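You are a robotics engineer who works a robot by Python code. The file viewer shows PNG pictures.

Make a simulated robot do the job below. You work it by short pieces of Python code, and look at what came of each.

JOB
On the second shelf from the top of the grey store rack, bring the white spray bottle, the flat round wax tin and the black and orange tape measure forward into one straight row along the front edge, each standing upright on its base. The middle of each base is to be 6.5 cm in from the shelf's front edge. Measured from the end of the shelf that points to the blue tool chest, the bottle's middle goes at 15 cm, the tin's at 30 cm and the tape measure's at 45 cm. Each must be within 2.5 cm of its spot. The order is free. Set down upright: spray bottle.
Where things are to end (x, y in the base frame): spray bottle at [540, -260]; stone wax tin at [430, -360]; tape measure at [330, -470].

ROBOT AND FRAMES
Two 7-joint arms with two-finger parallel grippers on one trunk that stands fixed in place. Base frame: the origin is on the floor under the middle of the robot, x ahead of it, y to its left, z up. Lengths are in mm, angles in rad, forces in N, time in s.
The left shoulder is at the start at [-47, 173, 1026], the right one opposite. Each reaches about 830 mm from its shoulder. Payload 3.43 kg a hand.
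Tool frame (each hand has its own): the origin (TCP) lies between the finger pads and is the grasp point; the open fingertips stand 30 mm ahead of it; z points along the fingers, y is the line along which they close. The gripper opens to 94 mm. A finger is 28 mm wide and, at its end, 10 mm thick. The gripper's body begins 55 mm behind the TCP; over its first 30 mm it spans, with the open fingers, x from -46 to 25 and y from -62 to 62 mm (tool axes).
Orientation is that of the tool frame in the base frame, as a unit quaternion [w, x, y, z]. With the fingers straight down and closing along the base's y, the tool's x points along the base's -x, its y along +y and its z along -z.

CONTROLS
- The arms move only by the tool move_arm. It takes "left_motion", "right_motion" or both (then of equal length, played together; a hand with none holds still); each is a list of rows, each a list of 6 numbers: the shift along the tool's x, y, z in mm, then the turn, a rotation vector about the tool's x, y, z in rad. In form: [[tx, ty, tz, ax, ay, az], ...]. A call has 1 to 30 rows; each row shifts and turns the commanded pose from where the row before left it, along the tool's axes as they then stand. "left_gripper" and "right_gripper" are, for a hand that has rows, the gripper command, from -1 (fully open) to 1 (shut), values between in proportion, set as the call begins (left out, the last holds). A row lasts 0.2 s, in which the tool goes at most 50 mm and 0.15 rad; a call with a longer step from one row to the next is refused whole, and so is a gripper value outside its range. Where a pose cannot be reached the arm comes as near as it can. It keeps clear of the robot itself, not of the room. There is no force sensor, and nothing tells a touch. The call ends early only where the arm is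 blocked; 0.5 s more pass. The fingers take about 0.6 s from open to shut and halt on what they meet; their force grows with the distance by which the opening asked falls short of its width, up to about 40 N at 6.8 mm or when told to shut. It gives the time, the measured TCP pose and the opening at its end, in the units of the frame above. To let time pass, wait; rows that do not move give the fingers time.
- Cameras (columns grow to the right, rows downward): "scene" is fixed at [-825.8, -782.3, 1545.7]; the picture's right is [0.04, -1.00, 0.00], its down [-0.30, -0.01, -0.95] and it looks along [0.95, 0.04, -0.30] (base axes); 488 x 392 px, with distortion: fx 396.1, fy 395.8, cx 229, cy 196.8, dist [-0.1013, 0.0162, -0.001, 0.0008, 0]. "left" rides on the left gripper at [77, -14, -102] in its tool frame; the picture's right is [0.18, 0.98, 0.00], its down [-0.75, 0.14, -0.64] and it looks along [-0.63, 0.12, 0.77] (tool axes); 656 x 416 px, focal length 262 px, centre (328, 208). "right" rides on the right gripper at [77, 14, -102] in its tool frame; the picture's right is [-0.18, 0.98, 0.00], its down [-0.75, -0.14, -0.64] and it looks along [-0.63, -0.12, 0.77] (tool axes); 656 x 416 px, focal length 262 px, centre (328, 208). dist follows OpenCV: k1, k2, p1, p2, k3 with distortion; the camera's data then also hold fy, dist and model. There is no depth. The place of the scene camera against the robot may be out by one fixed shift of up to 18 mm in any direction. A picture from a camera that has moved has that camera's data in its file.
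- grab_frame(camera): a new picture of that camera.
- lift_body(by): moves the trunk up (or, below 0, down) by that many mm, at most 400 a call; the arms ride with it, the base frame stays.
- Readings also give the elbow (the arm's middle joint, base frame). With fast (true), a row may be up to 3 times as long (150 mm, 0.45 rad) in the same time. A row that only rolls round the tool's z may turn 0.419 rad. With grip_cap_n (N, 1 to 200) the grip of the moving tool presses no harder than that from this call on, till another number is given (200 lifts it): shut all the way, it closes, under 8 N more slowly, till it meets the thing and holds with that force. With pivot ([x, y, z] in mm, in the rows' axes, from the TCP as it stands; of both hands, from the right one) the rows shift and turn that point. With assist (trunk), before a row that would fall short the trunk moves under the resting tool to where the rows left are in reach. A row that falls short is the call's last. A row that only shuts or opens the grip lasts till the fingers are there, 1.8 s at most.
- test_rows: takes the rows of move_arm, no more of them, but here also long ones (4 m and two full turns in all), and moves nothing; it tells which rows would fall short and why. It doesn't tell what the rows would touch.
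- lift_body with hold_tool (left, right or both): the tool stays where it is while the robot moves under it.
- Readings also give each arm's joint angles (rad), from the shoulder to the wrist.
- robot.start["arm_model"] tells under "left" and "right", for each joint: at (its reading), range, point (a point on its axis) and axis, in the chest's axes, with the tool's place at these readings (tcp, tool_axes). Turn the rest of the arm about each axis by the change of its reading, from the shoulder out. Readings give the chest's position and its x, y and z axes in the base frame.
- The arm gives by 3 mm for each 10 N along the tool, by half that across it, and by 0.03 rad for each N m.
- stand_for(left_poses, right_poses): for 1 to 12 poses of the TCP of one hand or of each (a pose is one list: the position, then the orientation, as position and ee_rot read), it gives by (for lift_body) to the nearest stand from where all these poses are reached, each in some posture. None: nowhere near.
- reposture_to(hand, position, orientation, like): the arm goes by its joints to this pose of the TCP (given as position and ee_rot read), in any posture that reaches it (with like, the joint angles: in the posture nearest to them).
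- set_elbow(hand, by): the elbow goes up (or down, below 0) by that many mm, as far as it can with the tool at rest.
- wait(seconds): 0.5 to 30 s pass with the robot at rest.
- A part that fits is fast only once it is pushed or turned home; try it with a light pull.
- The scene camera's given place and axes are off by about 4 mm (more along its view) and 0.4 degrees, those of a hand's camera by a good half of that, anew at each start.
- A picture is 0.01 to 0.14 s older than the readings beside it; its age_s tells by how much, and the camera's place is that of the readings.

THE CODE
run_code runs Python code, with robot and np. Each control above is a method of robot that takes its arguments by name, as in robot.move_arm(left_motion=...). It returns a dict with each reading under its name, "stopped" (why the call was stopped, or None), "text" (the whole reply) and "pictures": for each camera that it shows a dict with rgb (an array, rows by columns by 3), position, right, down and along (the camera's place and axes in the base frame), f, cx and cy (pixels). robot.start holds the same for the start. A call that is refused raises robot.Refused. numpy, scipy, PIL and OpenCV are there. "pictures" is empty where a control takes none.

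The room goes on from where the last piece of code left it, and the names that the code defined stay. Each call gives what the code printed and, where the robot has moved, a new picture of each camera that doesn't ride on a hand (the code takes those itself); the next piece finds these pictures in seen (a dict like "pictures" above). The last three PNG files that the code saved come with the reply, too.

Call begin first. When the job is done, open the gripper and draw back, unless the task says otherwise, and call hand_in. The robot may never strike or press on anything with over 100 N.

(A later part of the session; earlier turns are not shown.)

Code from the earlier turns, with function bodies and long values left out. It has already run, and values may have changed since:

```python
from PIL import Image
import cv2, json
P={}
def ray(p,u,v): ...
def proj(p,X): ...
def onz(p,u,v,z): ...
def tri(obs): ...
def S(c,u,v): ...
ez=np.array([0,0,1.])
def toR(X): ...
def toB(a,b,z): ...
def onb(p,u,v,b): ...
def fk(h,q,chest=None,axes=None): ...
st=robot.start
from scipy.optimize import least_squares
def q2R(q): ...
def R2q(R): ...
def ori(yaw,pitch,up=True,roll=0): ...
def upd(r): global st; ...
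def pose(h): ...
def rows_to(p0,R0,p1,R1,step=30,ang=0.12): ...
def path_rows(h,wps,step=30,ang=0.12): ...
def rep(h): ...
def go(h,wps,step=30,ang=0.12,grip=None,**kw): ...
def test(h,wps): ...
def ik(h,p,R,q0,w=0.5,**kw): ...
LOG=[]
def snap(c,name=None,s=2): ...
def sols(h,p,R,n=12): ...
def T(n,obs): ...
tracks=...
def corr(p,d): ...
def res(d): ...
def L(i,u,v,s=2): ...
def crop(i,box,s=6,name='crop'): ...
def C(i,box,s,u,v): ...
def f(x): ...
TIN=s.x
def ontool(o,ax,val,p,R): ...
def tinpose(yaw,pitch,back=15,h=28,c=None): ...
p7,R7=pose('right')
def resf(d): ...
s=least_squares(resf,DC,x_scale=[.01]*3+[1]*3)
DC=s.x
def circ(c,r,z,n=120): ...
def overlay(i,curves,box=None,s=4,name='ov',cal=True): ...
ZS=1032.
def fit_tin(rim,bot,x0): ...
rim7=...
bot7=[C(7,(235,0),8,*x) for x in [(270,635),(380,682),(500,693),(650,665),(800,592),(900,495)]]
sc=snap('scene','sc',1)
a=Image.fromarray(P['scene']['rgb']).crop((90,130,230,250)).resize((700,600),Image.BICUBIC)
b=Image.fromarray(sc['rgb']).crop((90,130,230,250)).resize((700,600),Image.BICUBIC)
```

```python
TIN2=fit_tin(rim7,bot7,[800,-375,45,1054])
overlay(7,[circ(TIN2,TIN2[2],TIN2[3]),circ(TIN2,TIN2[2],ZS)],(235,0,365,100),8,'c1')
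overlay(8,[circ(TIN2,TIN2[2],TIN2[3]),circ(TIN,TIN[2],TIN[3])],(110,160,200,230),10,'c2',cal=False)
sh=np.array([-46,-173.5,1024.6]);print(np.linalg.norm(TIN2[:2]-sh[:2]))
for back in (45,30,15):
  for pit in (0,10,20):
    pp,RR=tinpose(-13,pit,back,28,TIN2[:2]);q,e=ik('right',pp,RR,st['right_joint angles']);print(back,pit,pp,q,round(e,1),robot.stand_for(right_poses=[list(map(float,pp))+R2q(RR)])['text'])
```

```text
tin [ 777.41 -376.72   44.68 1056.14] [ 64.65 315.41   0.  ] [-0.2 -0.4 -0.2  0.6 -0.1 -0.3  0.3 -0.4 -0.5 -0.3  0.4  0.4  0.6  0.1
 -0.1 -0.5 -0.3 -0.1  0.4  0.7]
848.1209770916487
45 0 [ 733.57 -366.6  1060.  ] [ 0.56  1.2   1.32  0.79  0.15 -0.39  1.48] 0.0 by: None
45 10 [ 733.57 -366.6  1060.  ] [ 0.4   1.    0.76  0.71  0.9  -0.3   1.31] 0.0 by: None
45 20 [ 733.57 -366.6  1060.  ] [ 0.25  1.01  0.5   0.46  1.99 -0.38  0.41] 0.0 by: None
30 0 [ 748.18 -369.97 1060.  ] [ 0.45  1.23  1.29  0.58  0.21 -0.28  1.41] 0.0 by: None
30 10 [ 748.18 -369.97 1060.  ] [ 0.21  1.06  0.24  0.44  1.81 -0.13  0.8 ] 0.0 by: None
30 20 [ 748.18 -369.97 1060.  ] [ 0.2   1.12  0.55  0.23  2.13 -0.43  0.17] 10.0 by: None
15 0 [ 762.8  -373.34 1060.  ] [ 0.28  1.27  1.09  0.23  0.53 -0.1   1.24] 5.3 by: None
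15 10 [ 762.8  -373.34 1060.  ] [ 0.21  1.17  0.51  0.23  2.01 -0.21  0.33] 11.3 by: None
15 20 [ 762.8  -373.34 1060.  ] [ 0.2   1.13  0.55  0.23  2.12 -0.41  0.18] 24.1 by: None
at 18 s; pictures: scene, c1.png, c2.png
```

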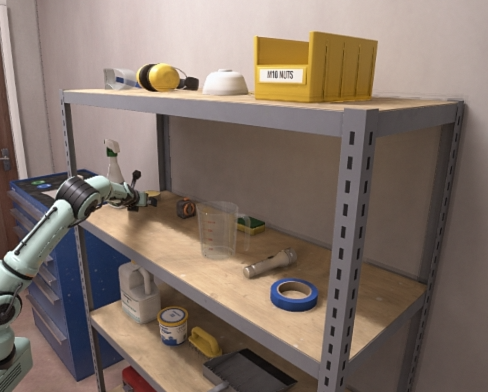

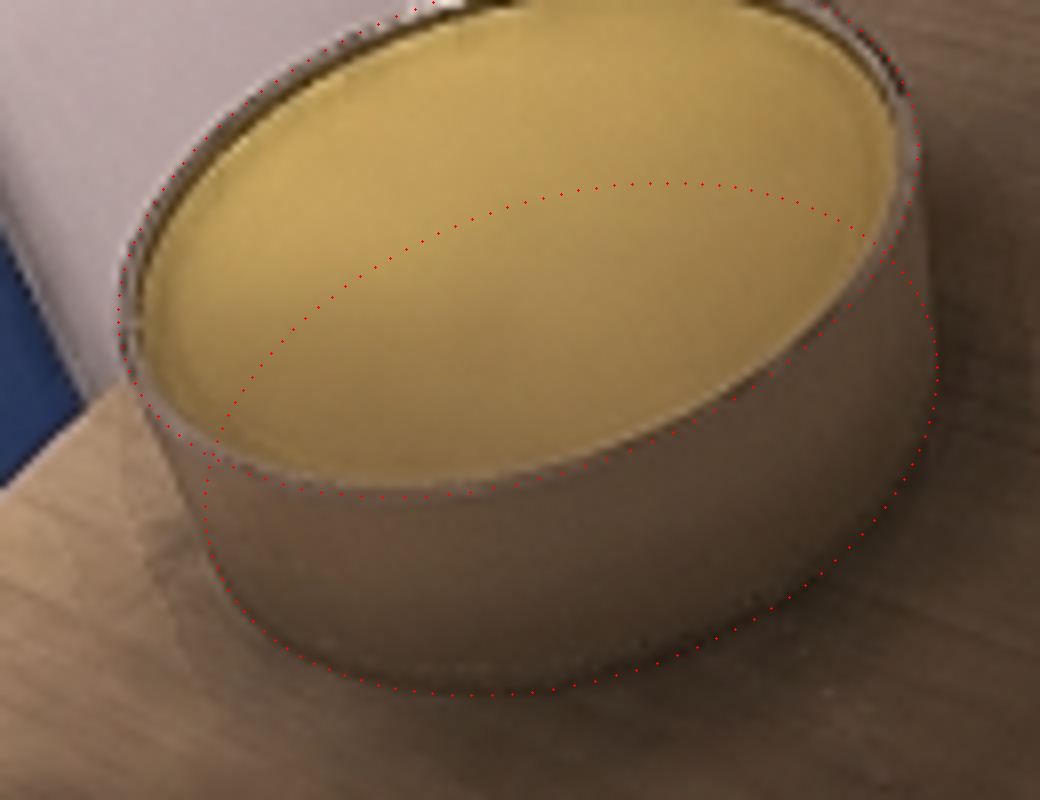

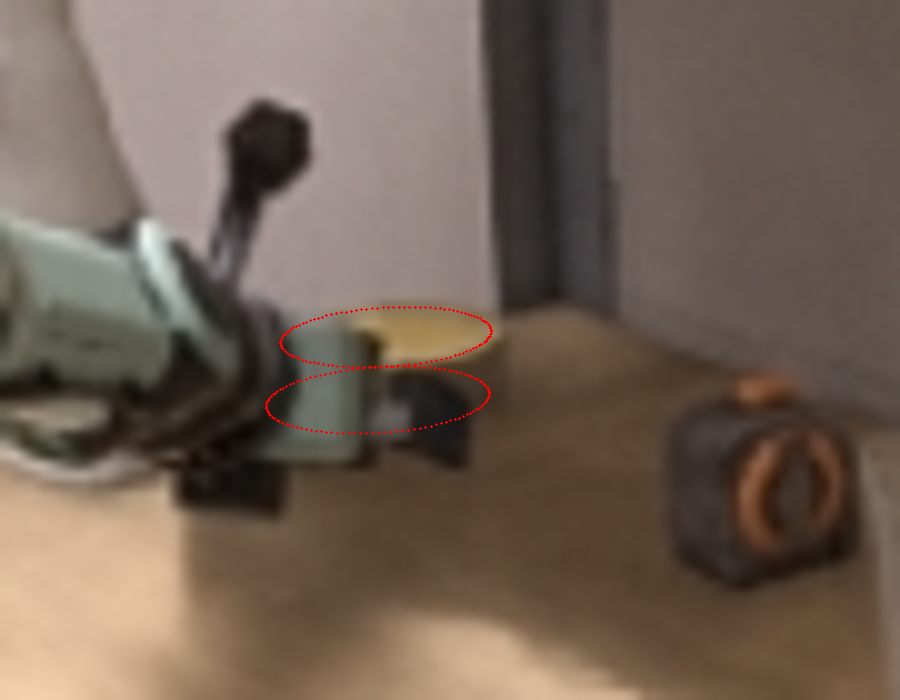

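```python
for uv in [(128,211),(138.3,211.3),(128,207)]:
    print(ontool((LOG[8],*uv),1,0,p7,R7))
go('right',[([520,-380,1150],ori(-8,22)),([420,-350,1200],ori(-15,15))],step=25,ang=.06)
def shoulder(): return fk('right',st['right_joint angles'])[2][1]
print(shoulder())
for by in (-40,-40):
    r=upd(robot.lift_body(by=by));print(r['stopped'],st['chest position'],st['chest axes'][0],shoulder(),st['right_position'],st['trunk travel left (down, up)'])
snap('right')
```

```text
[ -46.7     0.   -107.57]
[-36.24  -0.     5.68]
[ -32.7     0.   -110.62]
right t 22.0 pos [ 417.7 -352.  1199. ] rack [ 301.53   43.57 1199.  ] yaw/pitch [-14.87  14.89] yz 0.004 gap 93.9 
   q [1.838, 0.632, 2.25, 2.068, 1.103, -0.834, 1.297] elbow rack [ 682.52 -225.69 1224.4 ] chest [-75.8, -0.1, 1028.1] stopped None
[ -46.02 -173.5  1024.43]
None [-94.3, 1.0, 986.8] [0.9875, 0.0, -0.1574] [ -64.67 -172.4   982.09] [419.0, -350.4, 1161.2] [-260.0, 75.0]
None [-104.9, 0.2, 948.6] [0.9845, 0.0, -0.1755] [ -75.36 -173.2   943.33] [418.9, -352.5, 1122.0] [-221.0, 115.0]
snap right # 11
at 24 s; pictures: scene, right.png
```

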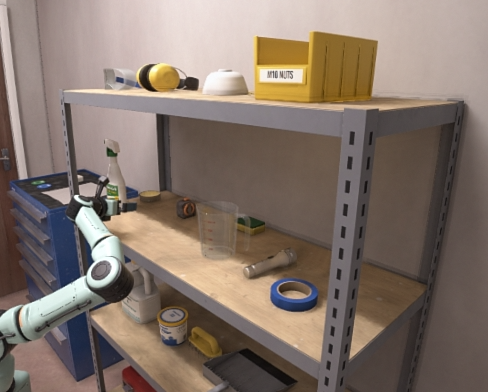

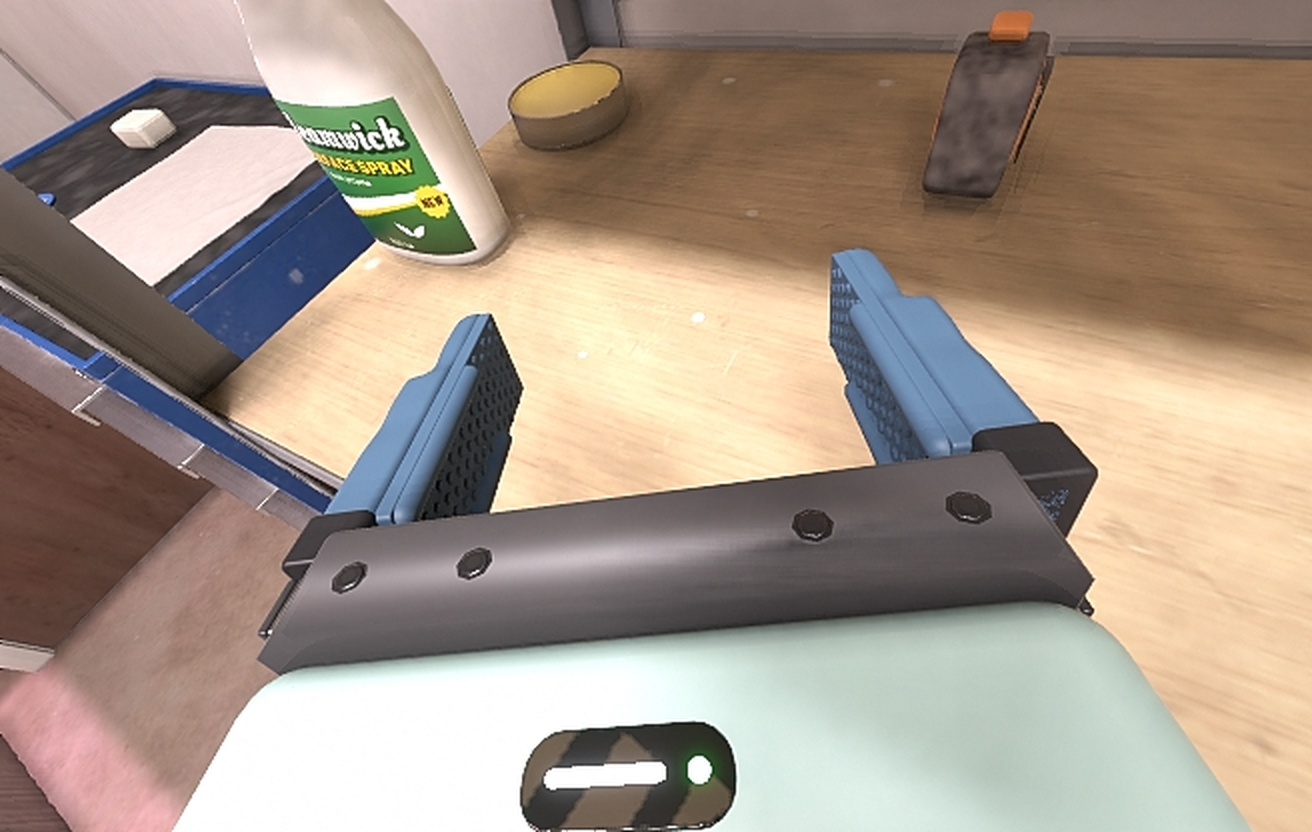

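```python
for by in (80,35):
    r=upd(robot.lift_body(by=by));print(r['stopped'],st['chest position'],st['chest axes'][0],shoulder(),st['right_position'],st['trunk travel left (down, up)'])
rep('right');rep('left')
for back in (20,10):
  for pit in (15,20,25):
    pp,RR=tinpose(-14,pit,back,28,TIN2[:2]);q,e=ik('right',pp,RR,[.3,.9,.5,.7,1.5,-.3,.8]);print(back,pit,pp,q,round(e,1),toR(fk('right',q)[2][3:6]).round().tolist())
    test('right',[tinpose(-14,pit,150,80,TIN2[:2]),(pp,RR)])
snap('right')
```

```text
None [-78.7, 0.5, 1026.9] [0.9924, 0.0, -0.123] [ -48.92 -172.9  1023.23] [417.6, -351.8, 1200.5] [-302.0, 33.0]
None [-53.9, 0.3, 1060.5] [0.9974, 0.0, -0.0718] [ -23.97 -173.1  1058.34] [418.5, -350.0, 1233.6] [-335.0, 0.0]
right t 27.4 pos [ 418.5 -350.  1233.6] rack [ 299.55   42.73 1233.6 ] yaw/pitch [-14.94  14.74] yz 0.002 gap 93.9 
   q [1.592, 0.913, 2.271, 2.143, 1.056, -1.164, 1.103] elbow rack [ 678.28 -161.49 1176.9 ] chest [-53.9, 0.3, 1060.5] stopped None
left t 27.4 pos [ 389.9  109.6 1232.6] rack [  -5.21 -302.48 1232.6 ] yaw/pitch [-54.86  47.8 ] yz 0.004 gap 94.0 
   q [-0.225, -0.049, 0.009, 1.67, 0.194, 1.011, -0.897] elbow rack [ 139.32 -686.02 1363.2 ] chest [-53.9, 0.3, 1060.5] stopped None
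20 15 [ 758.01 -371.88 1060.  ] [ 0.33  1.06  0.48  0.63  1.3  -0.24  1.12] 0.0 [[365.0, -104.0, 1132.0], [315.0, -16.0, 1143.0], [177.0, 128.0, 1113.0]]
every row is in reach
20 20 [ 758.01 -371.88 1060.  ] [ 0.32  1.11  0.64  0.5   1.68 -0.36  0.59] 0.0 [[355.0, -106.0, 1121.0], [311.0, -16.0, 1139.0], [174.0, 133.0, 1130.0]]
every row is in reach
20 25 [ 758.01 -371.88 1060.  ] [ 0.25  1.21  0.81  0.23  1.85 -0.53  0.2 ] 3.0 [[324.0, -119.0, 1104.0], [293.0, -25.0, 1128.0], [172.0, 136.0, 1146.0]]
every row is in reach
10 15 [ 767.71 -374.3  1060.  ] [ 0.3   1.17  0.59  0.42  1.62 -0.27  0.67] 0.0 [[344.0, -108.0, 1106.0], [303.0, -17.0, 1123.0], [172.0, 137.0, 1113.0]]
every row is in reach
10 20 [ 767.71 -374.3  1060.  ] [ 0.26  1.23  0.79  0.23  1.82 -0.42  0.25] 4.0 [[323.0, -118.0, 1095.0], [292.0, -24.0, 1117.0], [171.0, 138.0, 1129.0]]
every row is in reach
10 25 [ 767.71 -374.3  1060.  ] [ 0.24  1.21  0.74  0.23  1.92 -0.51  0.2 ] 12.3 [[323.0, -119.0, 1102.0], [292.0, -25.0, 1127.0], [172.0, 137.0, 1142.0]]
right hand would fall short: row 2 (row 2: the arm is stretched; short by 10.0 mm and 0.0 rad; no clear posture reaches the last pose from here; with assist the robot looks for a place from which the rows are in reach)
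snap right # 12
at 27 s; pictures: scene, right.png
```

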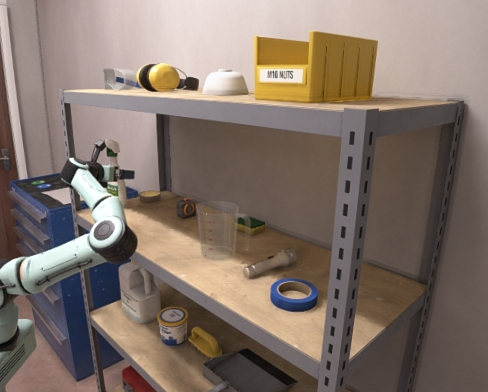

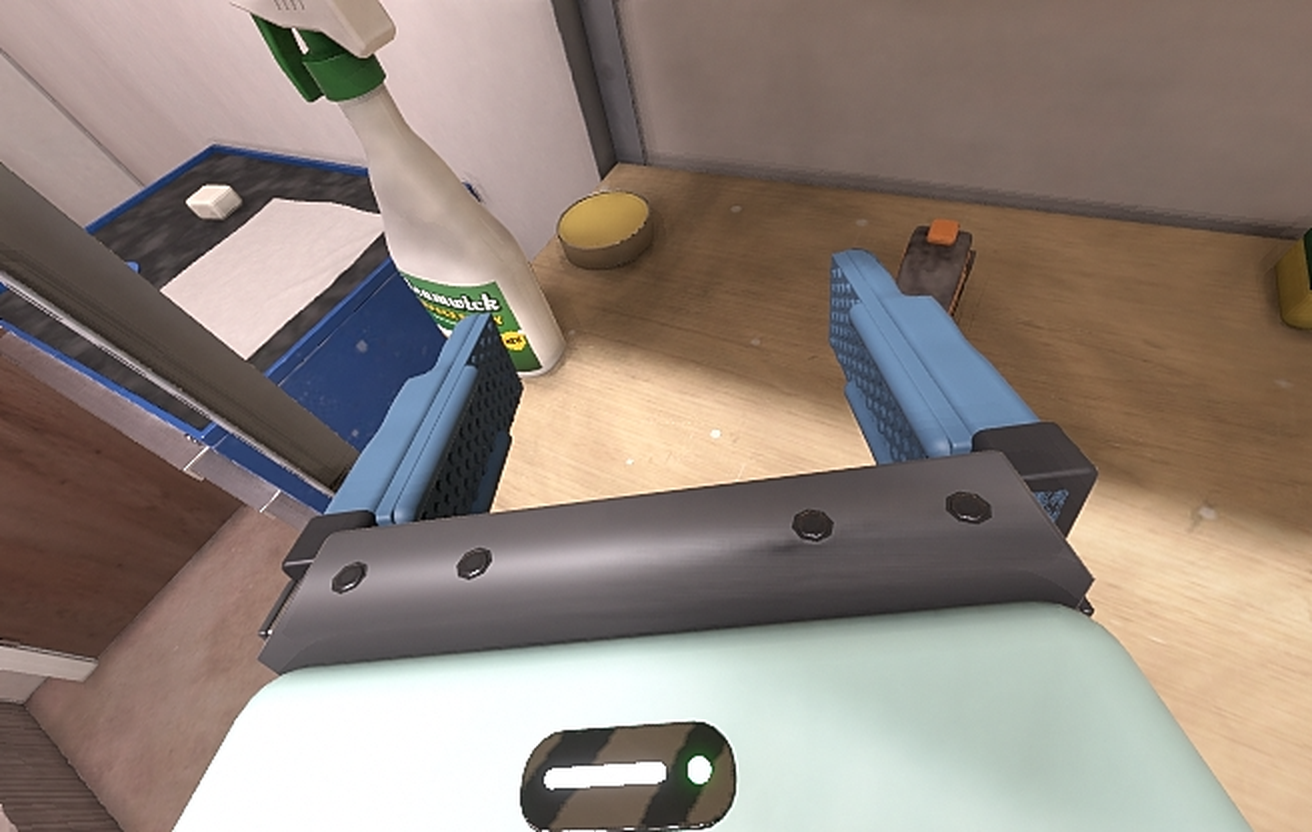

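```python
r=upd(robot.set_elbow(hand='right',by=120));rep('right')
go('right',[(toB(230,120,1240),ori(12,0))],step=25,ang=.07);snap('right','v1')
go('right',[(toB(150,20,1240),ori(-18,0))],step=25,ang=.07);snap('right','v2')
snap('left')
```

```text
right t 29.0 pos [ 419.9 -351.8 1233.2] rack [ 299.84   44.99 1233.2 ] yaw/pitch [-14.76  14.65] yz 0.002 gap 93.9 
   q [2.119, 0.531, 2.342, 2.162, 1.11, -0.675, 1.428] elbow rack [ 668.17 -256.45 1291.6 ] chest [-47.9, -0.6, 1063.8] stopped None
right t 31.0 pos [ 522.4 -357.2 1240.1] rack [ 231.18  121.29 1240.1 ] yaw/pitch [11.93  0.06] yz -0.004 gap 93.9 
   q [1.56, 0.744, 1.792, 1.782, 0.841, -0.099, 1.227] elbow rack [ 652.12 -156.25 1213.3 ] chest [-49.5, 0.8, 1063.3] stopped None
snap right # 13
right t 33.2 pos [ 507.9 -227.8 1239. ] rack [ 149.93   19.53 1239.  ] yaw/pitch [-18.47  -0.01] yz 0.001 gap 93.9 
   q [0.991, 0.716, 1.693, 2.068, 0.571, -1.354, 1.6] elbow rack [ 536.65 -118.99 1229.3 ] chest [-49.7, 0.7, 1063.3] stopped None
snap right # 14
snap left # 15
at 33 s; pictures: scene, v1.png, v2.png, left.png
```

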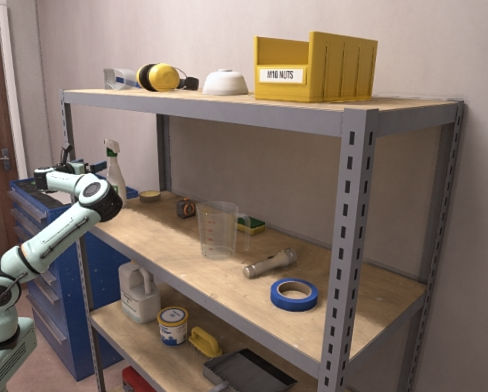

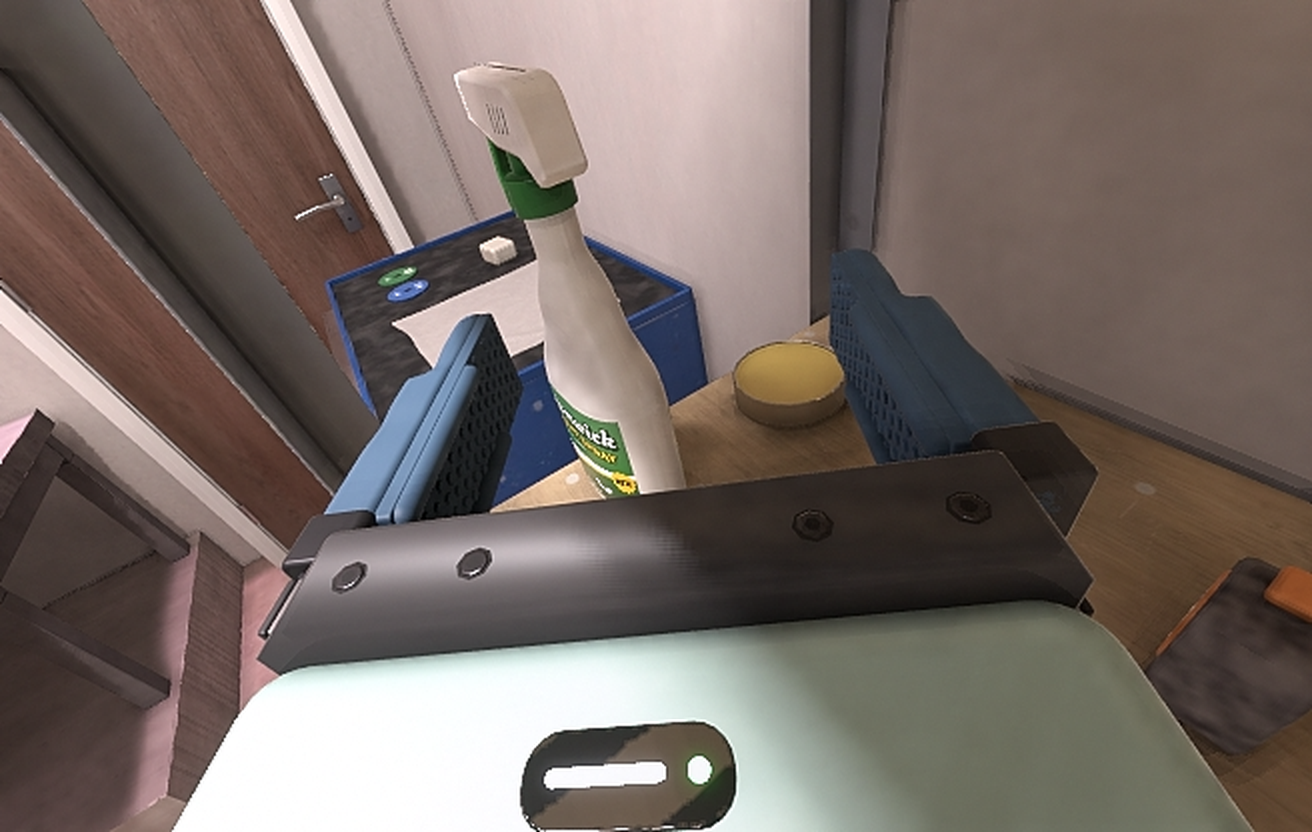

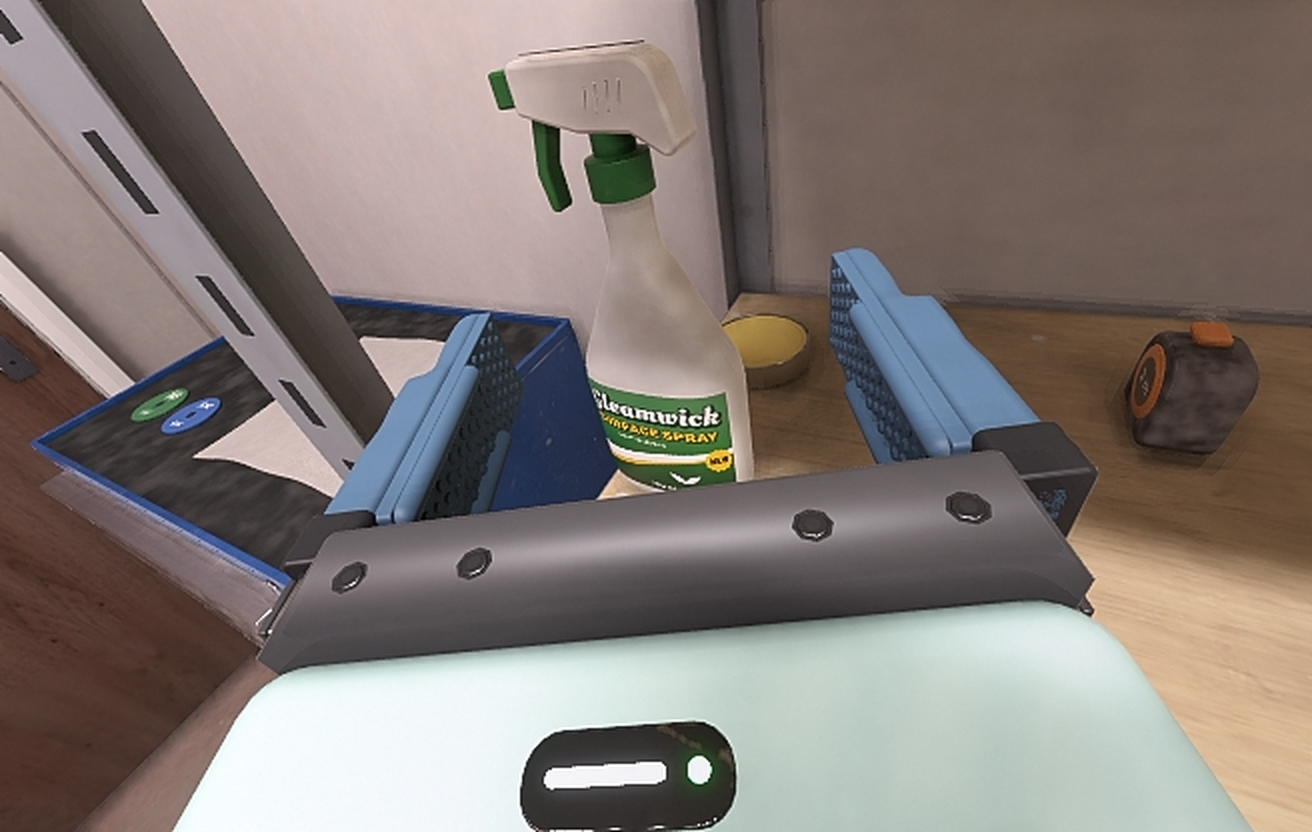

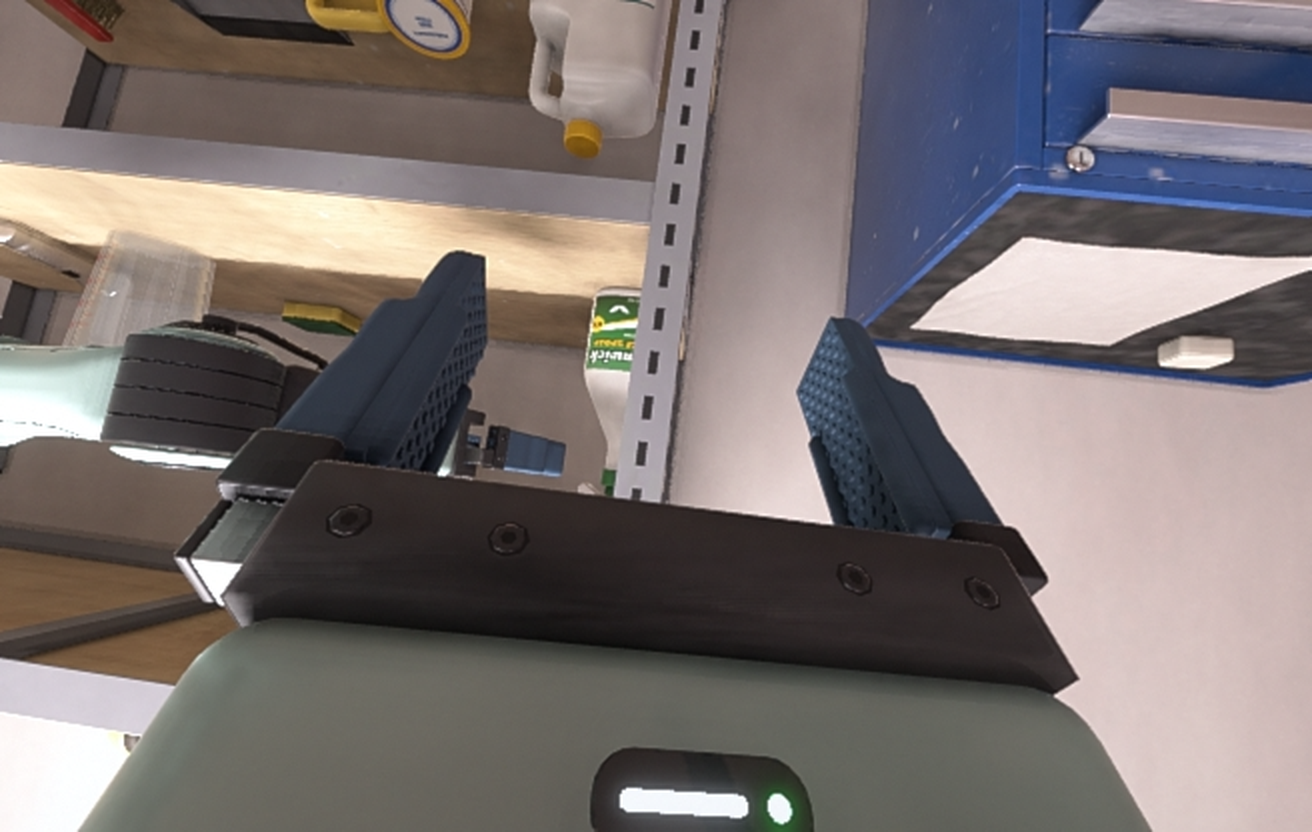

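```python
nk=T('neck',[L(13,556,232),L(14,628,220),L(4,557,215),L(2,386,72),L(12,368,112)])
T('trigger tip',[L(2,331,68),L(4,506,210),L(14,562,210),L(12,312,100)])
T('nozzle',[L(4,451,112),L(14,497,90)])
T('grille',[L(4,522,114),L(14,602,96),L(13,498,120)])
T('head rear low',[L(4,588,156),L(14,681,147),L(13,565,179),L(12,380,46)])
def prof(i,pts,c):
    for u,v in pts:
        o,d=ray(*L(i,u,v));t=((c[:2]-o[:2])@d[:2])/(d[:2]@d[:2]);X=o+t*d
        n=np.array([-d[1],d[0]])/np.linalg.norm(d[:2]);print('  (%d,%d) h %.0f off %.1f'%(u,v,X[2]-ZS,(X[:2]-c[:2])@n),end=';')
    print()
prof(14,[(584,160),(592,198),(603,210),(611,255),(600,305),(587,360),(600,430)],nk)
prof(14,[(650,150),(655,187),(652,200),(662,240),(700,295),(740,350),(750,420)],nk)
prof(13,[(503,182),(515,213),(524,222),(537,260),(541,310),(546,370),(570,440)],nk)
prof(13,[(573,183),(578,203),(575,210),(587,245),(622,305),(660,375),(678,450)],nk)
print('base',[toR(onz(*L(11,u,v),ZS))[:2] for u,v in [(385,247),(410,261),(450,267),(480,262),(502,246),(511,225)]])
```

```text
neck [ 679.56 -262.72 1225.36] rack [  53.24  165.61 1225.36] res [[-1.1, 0.4], [-0.5, -2.4], [-0.7, 2.4], [0.7, -1.1], [1.5, 0.1]]
trigger tip [ 698.97 -233.03 1232.91] rack [  18.52  158.34 1232.91] res [[-0.2, -1.1], [-0.4, 1.5], [0.1, -1.4], [0.4, 0.6]]
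nozzle [ 705.86 -220.32 1291.59] rack [   4.66  154.22 1291.59] res [[-0.2, 1.4], [0.2, -1.8]]
grille [ 665.01 -260.4  1283.54] rack [  61.89  153.68 1283.54] res [[0.6, 1.9], [-0.3, -2.1], [-0.4, -0.4]]
head rear low [ 653.27 -288.93 1257.79] rack [  90.36  165.56 1257.79] res [[0.1, 1.5], [-0.0, -2.0], [-0.3, 0.1], [0.2, -0.0]]
  (584,160) h 224 off 14.7;  (592,198) h 206 off 15.5;  (603,210) h 199 off 11.6;  (611,255) h 175 off 13.2;  (600,305) h 148 off 26.4;  (587,360) h 117 off 43.2;  (600,430) h 62 off 49.4;
  (650,150) h 222 off -17.9;  (655,187) h 204 off -17.1;  (652,200) h 198 off -14.4;  (662,240) h 177 off -15.7;  (700,295) h 141 off -31.8;  (740,350) h 101 off -51.4;  (750,420) h 44 off -53.4;
  (503,182) h 224 off 16.2;  (515,213) h 208 off 15.8;  (524,222) h 203 off 13.0;  (537,260) h 182 off 13.2;  (541,310) h 154 off 20.6;  (546,370) h 116 off 30.5;  (570,440) h 57 off 32.9;
  (573,183) h 215 off -17.1;  (578,203) h 205 off -16.8;  (575,210) h 202 off -14.3;  (587,245) h 182 off -15.4;  (622,305) h 143 off -25.7;  (660,375) h 88 off -38.4;  (678,450) h 18 off -39.0;
base [array([ 16.48, 143.64]), array([ 47.59, 137.1 ]), array([ 81.26, 140.25]), array([ 98.95, 149.95]), array([103.85, 167.17]), array([ 96.18, 187.28])]
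at 33 s; pictures: none, as the robot has not moved
```

```python
NK=np.array([679.3,-263.8])
TP=toB(349,303,0)[:2]
w=[(toB(260,20,1220),ori(-25,12)),tinpose(-40,25,190,130,TP)]
test('right',w);go('right',w,step=25,ang=.07);snap('right','v1')
go('right',[tinpose(-40,25,105,80,TP)],step=20,ang=.07);snap('right','v2')
```

```text
every row is in reach
right t 36.2 pos [ 423.9 -445.4 1161.3] rack [ 363.19  114.   1161.3 ] yaw/pitch [-39.63  25.08] yz 0.000 gap 93.9 
   q [1.567, 0.846, 2.012, 2.035, 0.984, -1.381, 1.323] elbow rack [ 663.78 -155.9  1192.4 ] chest [-49.6, 1.0, 1063.3] stopped None
snap right # 16
right t 37.7 pos [ 486.8 -504.  1114.7] rack [ 360.15  199.92 1114.7 ] yaw/pitch [-40.4   24.81] yz 0.007 gap 93.9 
   q [1.412, 0.925, 1.759, 1.791, 0.833, -1.213, 1.267] elbow rack [ 637.97 -124.29 1158.1 ] chest [-49.6, 0.8, 1063.3] stopped None
snap right # 17
at 38 s; pictures: scene, v1.png, v2.png
```

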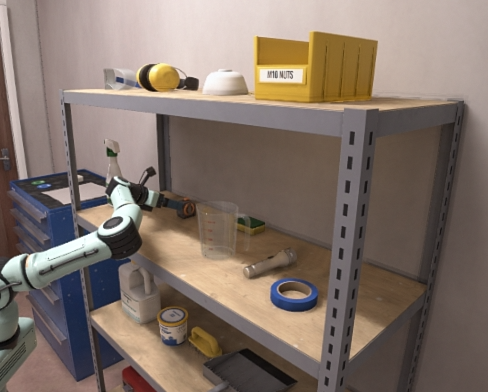

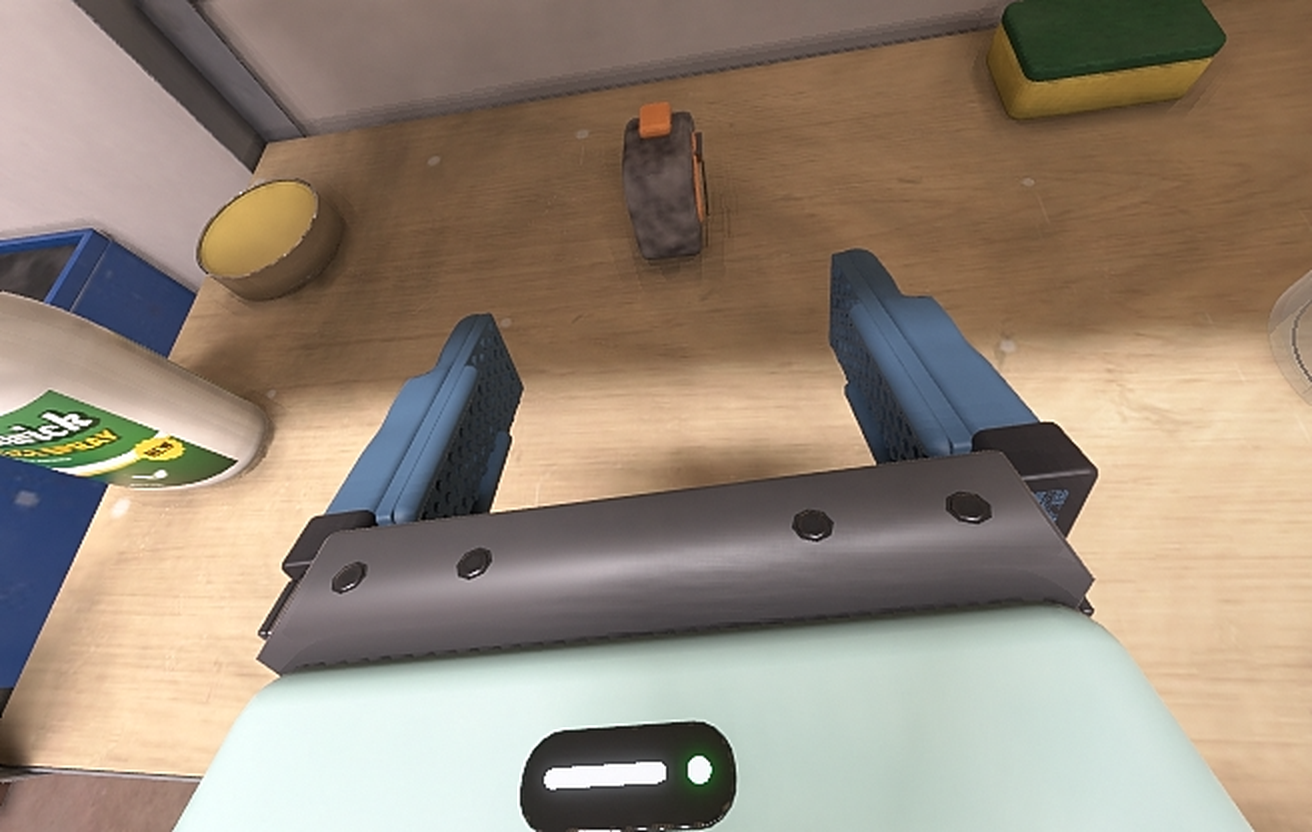

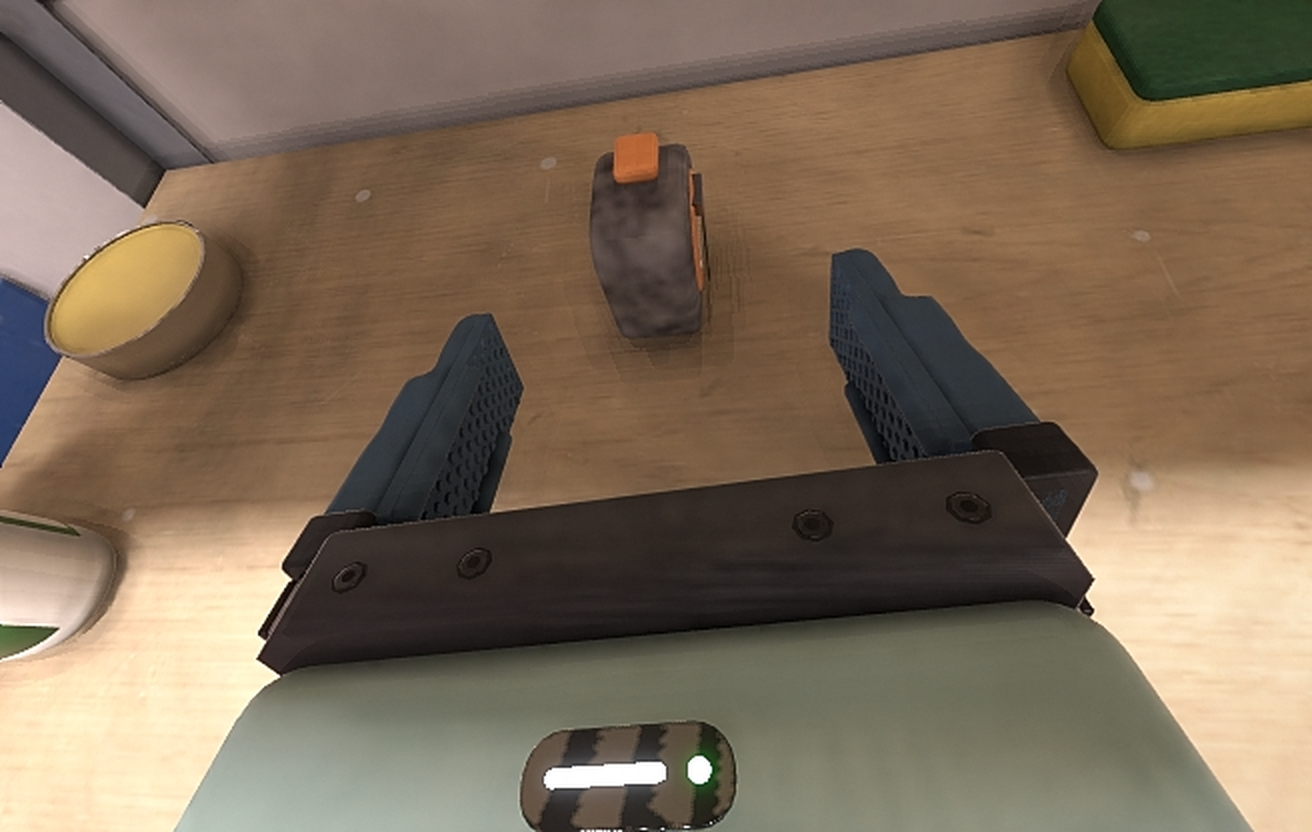

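```python
T('button',[L(16,655,116),L(17,636,153),L(14,1210,331),L(12,943,230)])
print([toR(onz(*L(17,u,v),ZS+3))[:2] for u,v in [(623,336),(698,332)]])
def boxc(c,yaw,l,w,h):
    d=np.array([np.cos(np.radians(yaw)),np.sin(np.radians(yaw)),0]);n=np.cross(ez,d);c=np.r_[c[:2],ZS];out=[]
    t=np.linspace(-1,1,20)[:,None]
    for s1 in(-1,1):
        for z in(0,h):
            out+= [c+t*d*l/2+s1*n*w/2+z*ez, c+t*n*w/2+s1*d*l/2+z*ez]
        for s2 in(-1,1): out.append(c+s1*d*l/2+s2*n*w/2+(t+1)/2*h*ez)
    return out
overlay(17,boxc(TP,-39,68,36,66),(260,40,400,190),6,'c1');overlay(14,boxc(TP,-39,68,36,66),(540,140,650,240),8,'c2')
upd(robot.set_elbow(hand='right',by=60));rep('right')
```

```text
button [ 569.27 -569.09 1099.49] rack [ 347.87  304.25 1099.49] res [[-0.2, 0.8], [-0.4, -1.1], [-0.1, -0.6], [0.3, 0.8]]
[array([330.15, 269.02]), array([363.79, 267.67])]
right t 38.9 pos [ 487.7 -502.4 1112.9] rack [ 358.38  199.42 1112.9 ] yaw/pitch [-40.43  24.75] yz 0.007 gap 93.9 
   q [1.443, 0.735, 1.607, 1.796, 0.92, -1.054, 1.417] elbow rack [ 630.76 -144.66 1213.  ] chest [-47.7, 0.8, 1065.0] stopped None
at 39 s; pictures: scene, c1.png, c2.png
```

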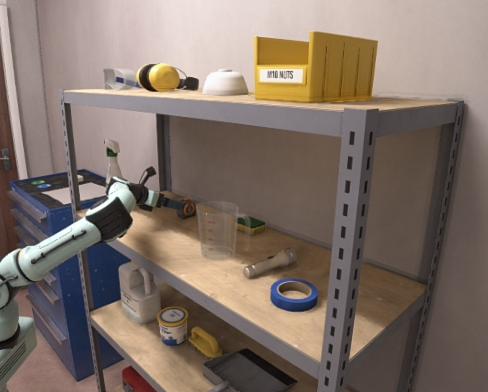

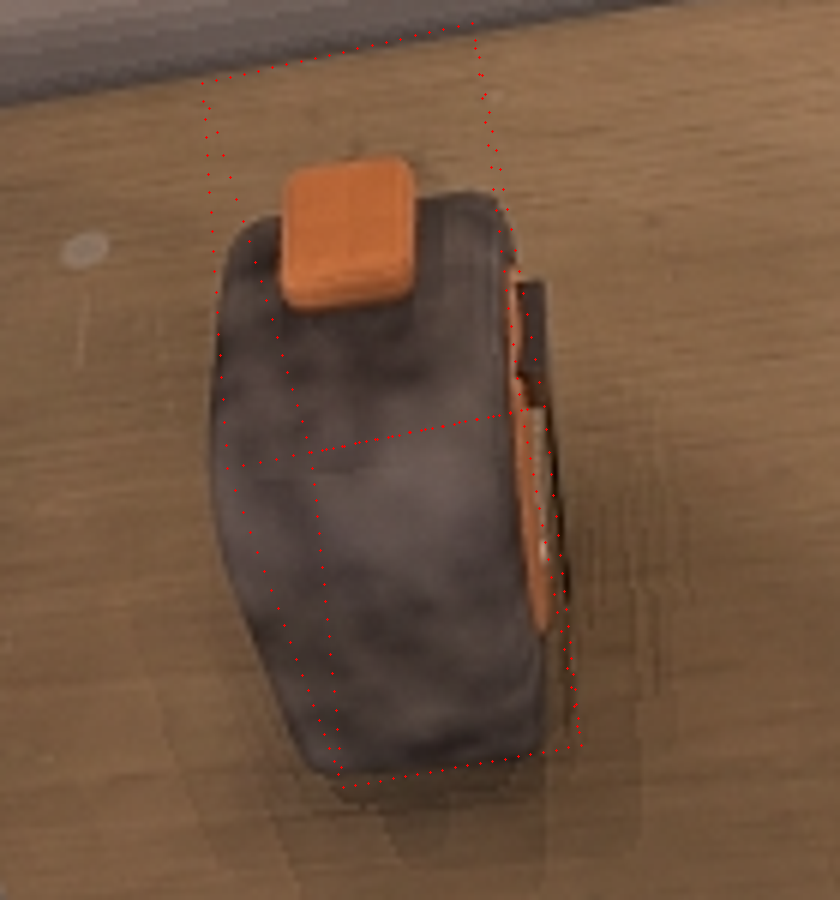

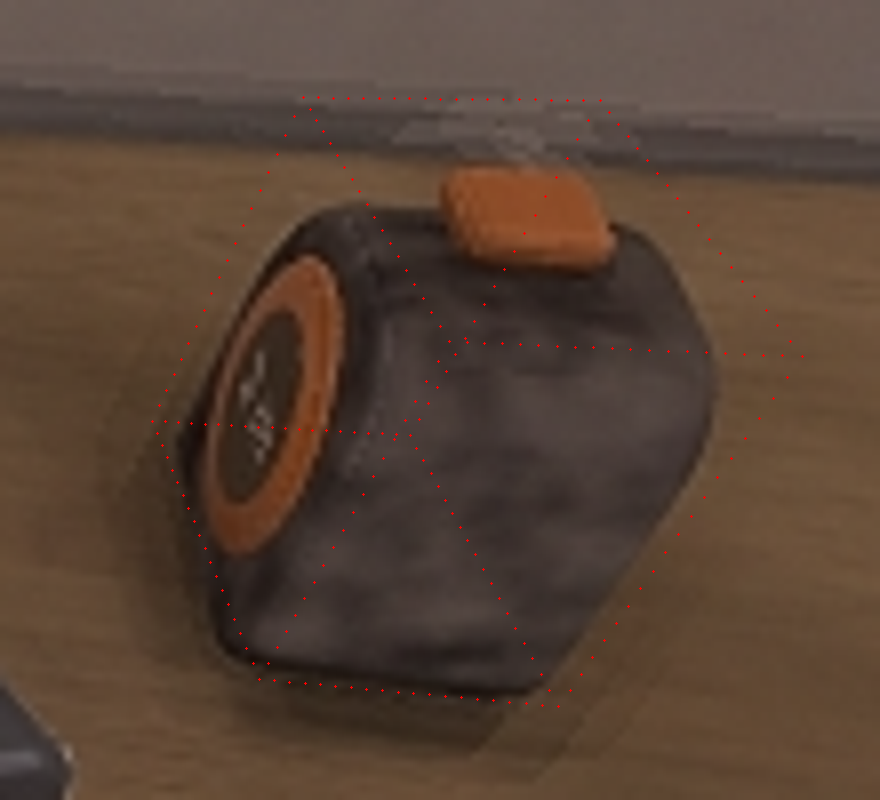

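```python
TP=toB(349,301,0)[:2]
go('right',[tinpose(-44,25,70,52,TP)],step=15,ang=.05)
go('right',[tinpose(-44,25,4,37,TP)],step=12,ang=.05);snap('right')
```

```text
right t 40.0 pos [ 514.7 -519.8 1084.7] rack [ 351.6   230.82 1084.7 ] yaw/pitch [-43.75  25.37] yz -0.000 gap 93.9 
   q [1.295, 0.808, 1.477, 1.674, 0.85, -1.087, 1.443] elbow rack [ 604.74 -118.78 1189.5 ] chest [-47.6, 0.1, 1064.5] stopped None
right t 41.7 pos [ 562.3 -563.9 1068.4] rack [ 349.12  295.66 1068.4 ] yaw/pitch [-43.85  25.12] yz -0.004 gap 93.9 
   q [1.134, 0.915, 1.37, 1.36, 0.836, -0.96, 1.302] elbow rack [ 571.15  -92.12 1153.1 ] chest [-47.7, 0.2, 1064.4] stopped None
snap right # 18
at 42 s; pictures: scene, right.png
```

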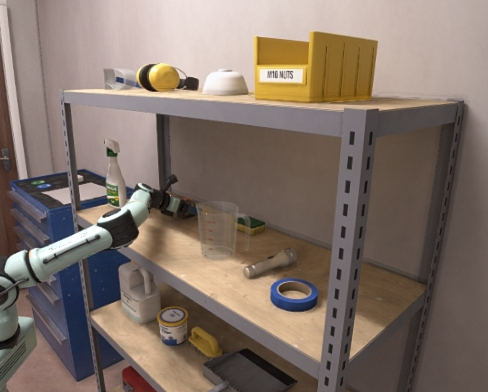

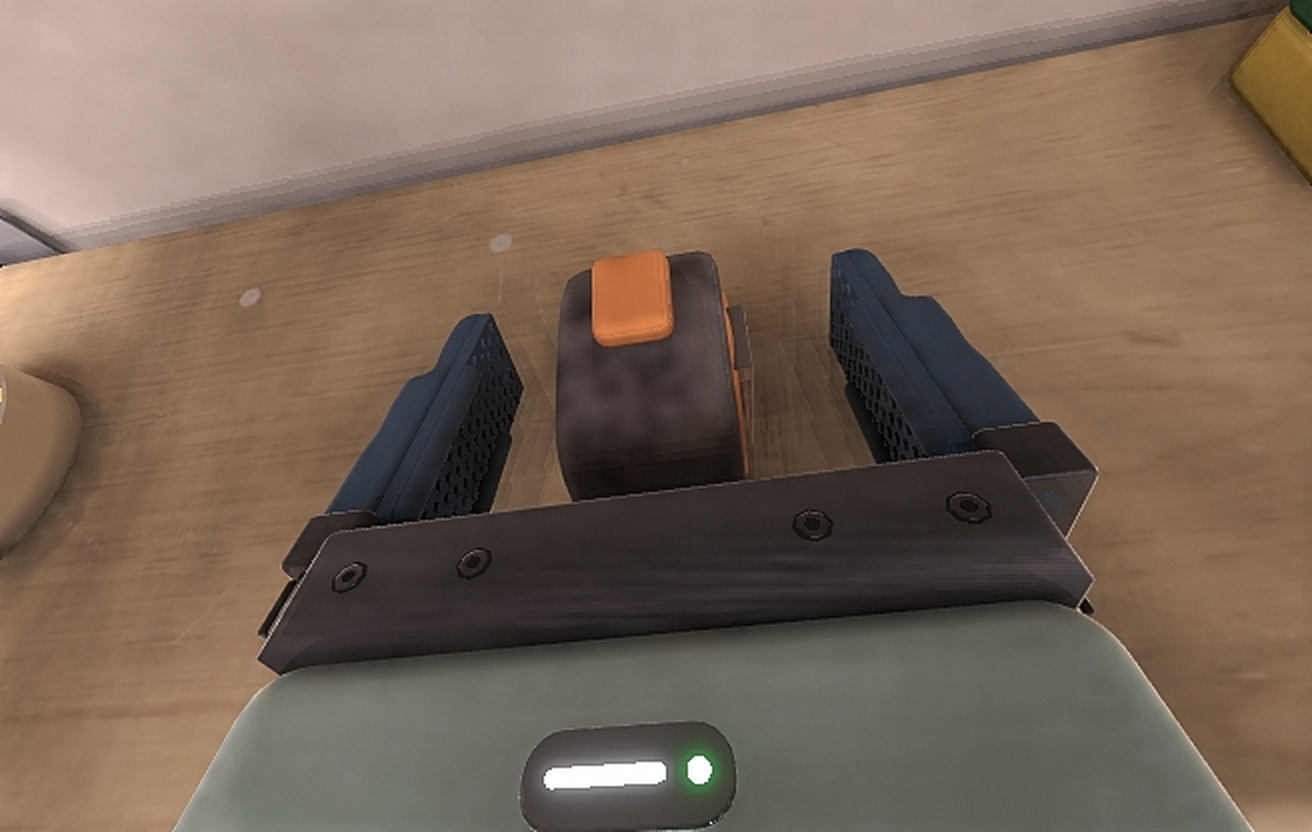

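```python
upd(robot.move_arm(right_motion=[[0]*6],right_gripper=1,grip_cap_n=20));upd(robot.wait(seconds=0.5));rep('right');snap('right','v1')
pg,Rg=pose('right')
go('right',[(pg+[0,0,25],None)],step=10);snap('right','v2')
```

```text
right t 44.8 pos [ 562.3 -563.8 1068.7] rack [ 349.05  295.59 1068.7 ] yaw/pitch [-44.03  24.76] yz -0.000 gap 44.8 
   q [1.131, 0.913, 1.365, 1.36, 0.829, -0.967, 1.307] elbow rack [ 569.6   -95.09 1158.9 ] chest [-47.8, 0.2, 1064.4] stopped None
snap right # 19
right t 45.9 pos [ 562.9 -565.5 1092.7] rack [ 349.83  297.21 1092.7 ] yaw/pitch [-44.29  24.86] yz -0.000 gap 44.7 
   q [1.121, 0.878, 1.381, 1.328, 0.89, -0.969, 1.255] elbow rack [ 566.63  -95.94 1169.  ] chest [-47.6, 0.1, 1064.4] stopped None
snap right # 20
at 46 s; pictures: scene, v1.png, v2.png
```

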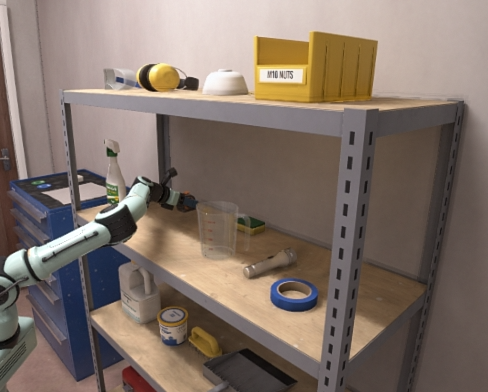

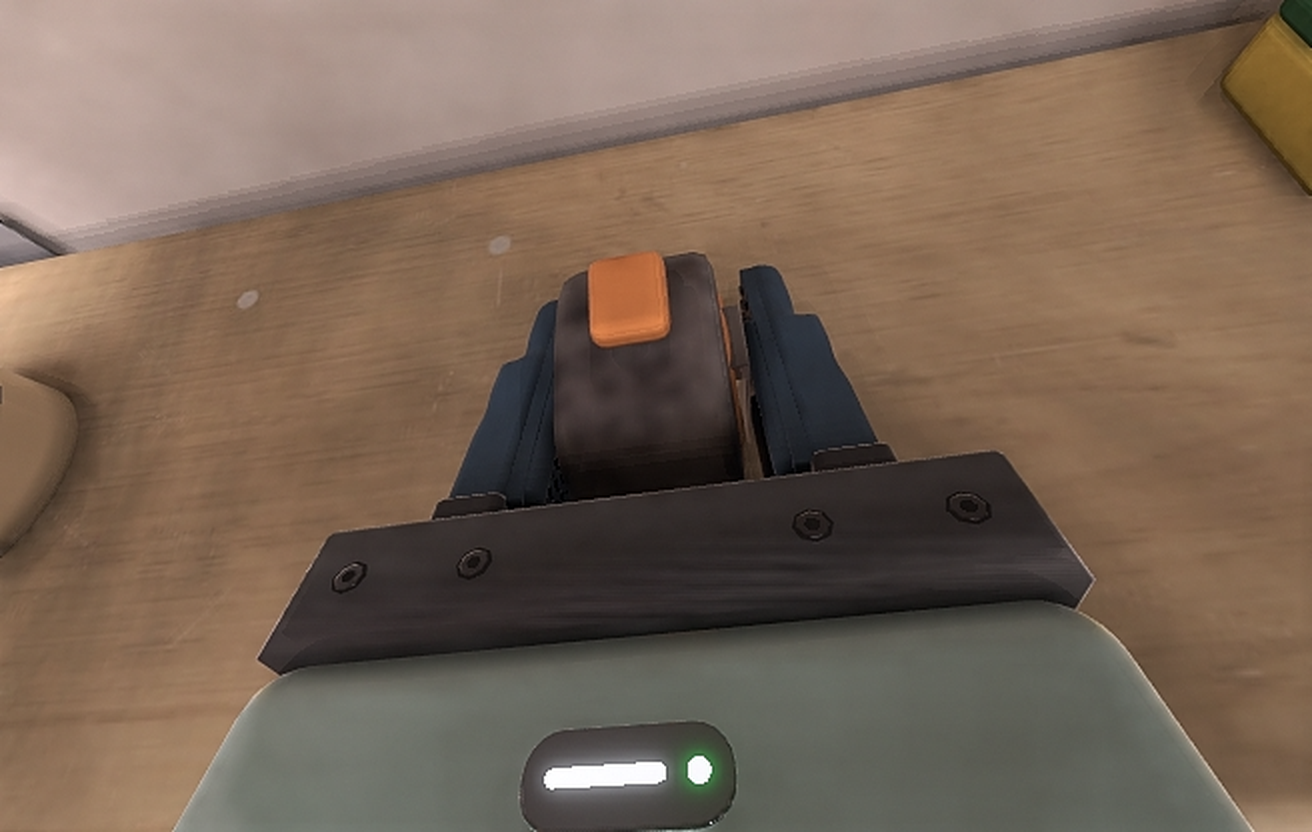

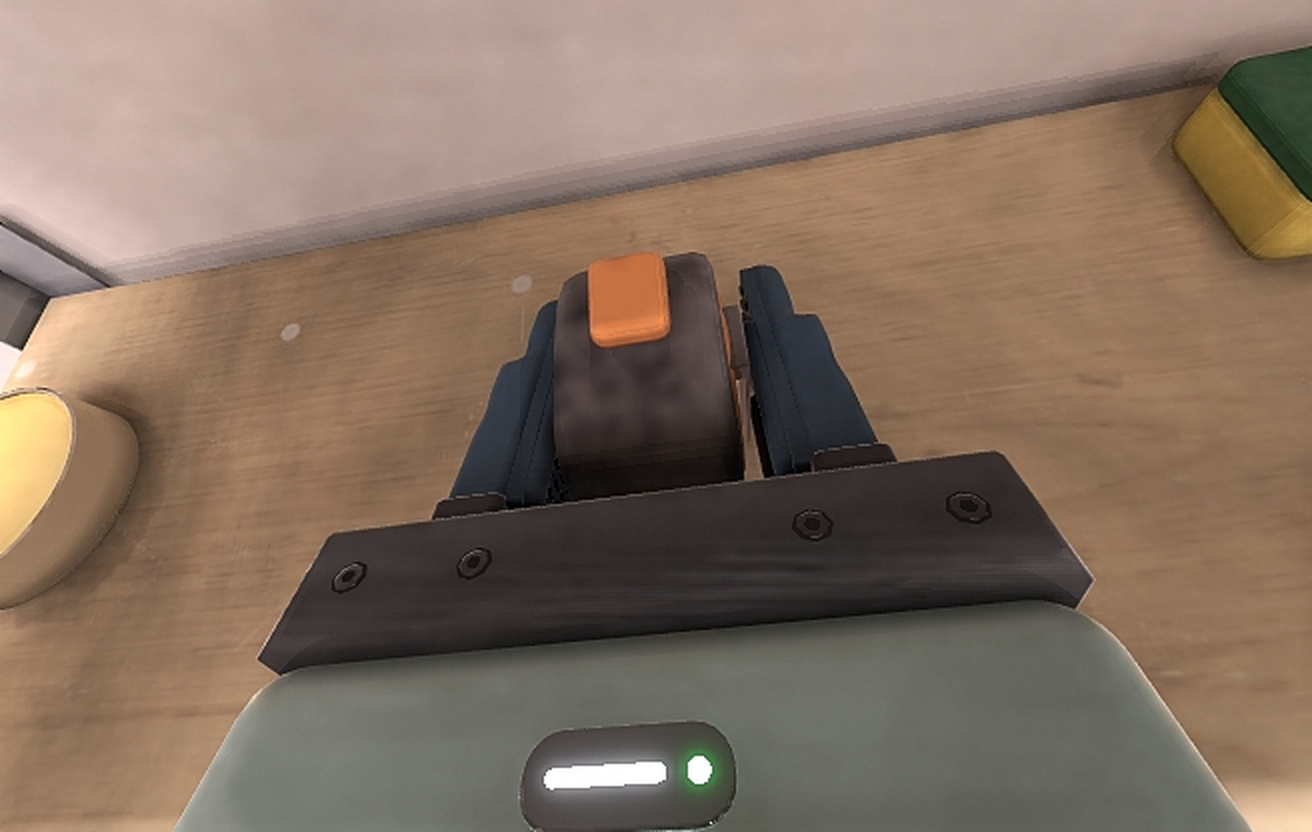

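```python
w=[(toB(380,220,1105),ori(-44,24.8)),(toB(451.5,59,1095),ori(-45,24.8))]
test('right',w);go('right',w,step=20,ang=.05);snap('right','v1');snap('left')
```

```text
every row is in reach
right t 49.3 pos [ 323.7 -467.8 1095.5] rack [ 449.88   58.99 1095.5 ] yaw/pitch [-44.53  24.66] yz -0.002 gap 44.7 
   q [2.07, 0.801, 2.089, 2.407, 0.906, -1.223, 1.62] elbow rack [ 723.04 -247.26 1220.6 ] chest [-46.8, -0.3, 1065.1] stopped None
snap right # 21
snap left # 22
at 49 s; pictures: scene, v1.png, left.png
```

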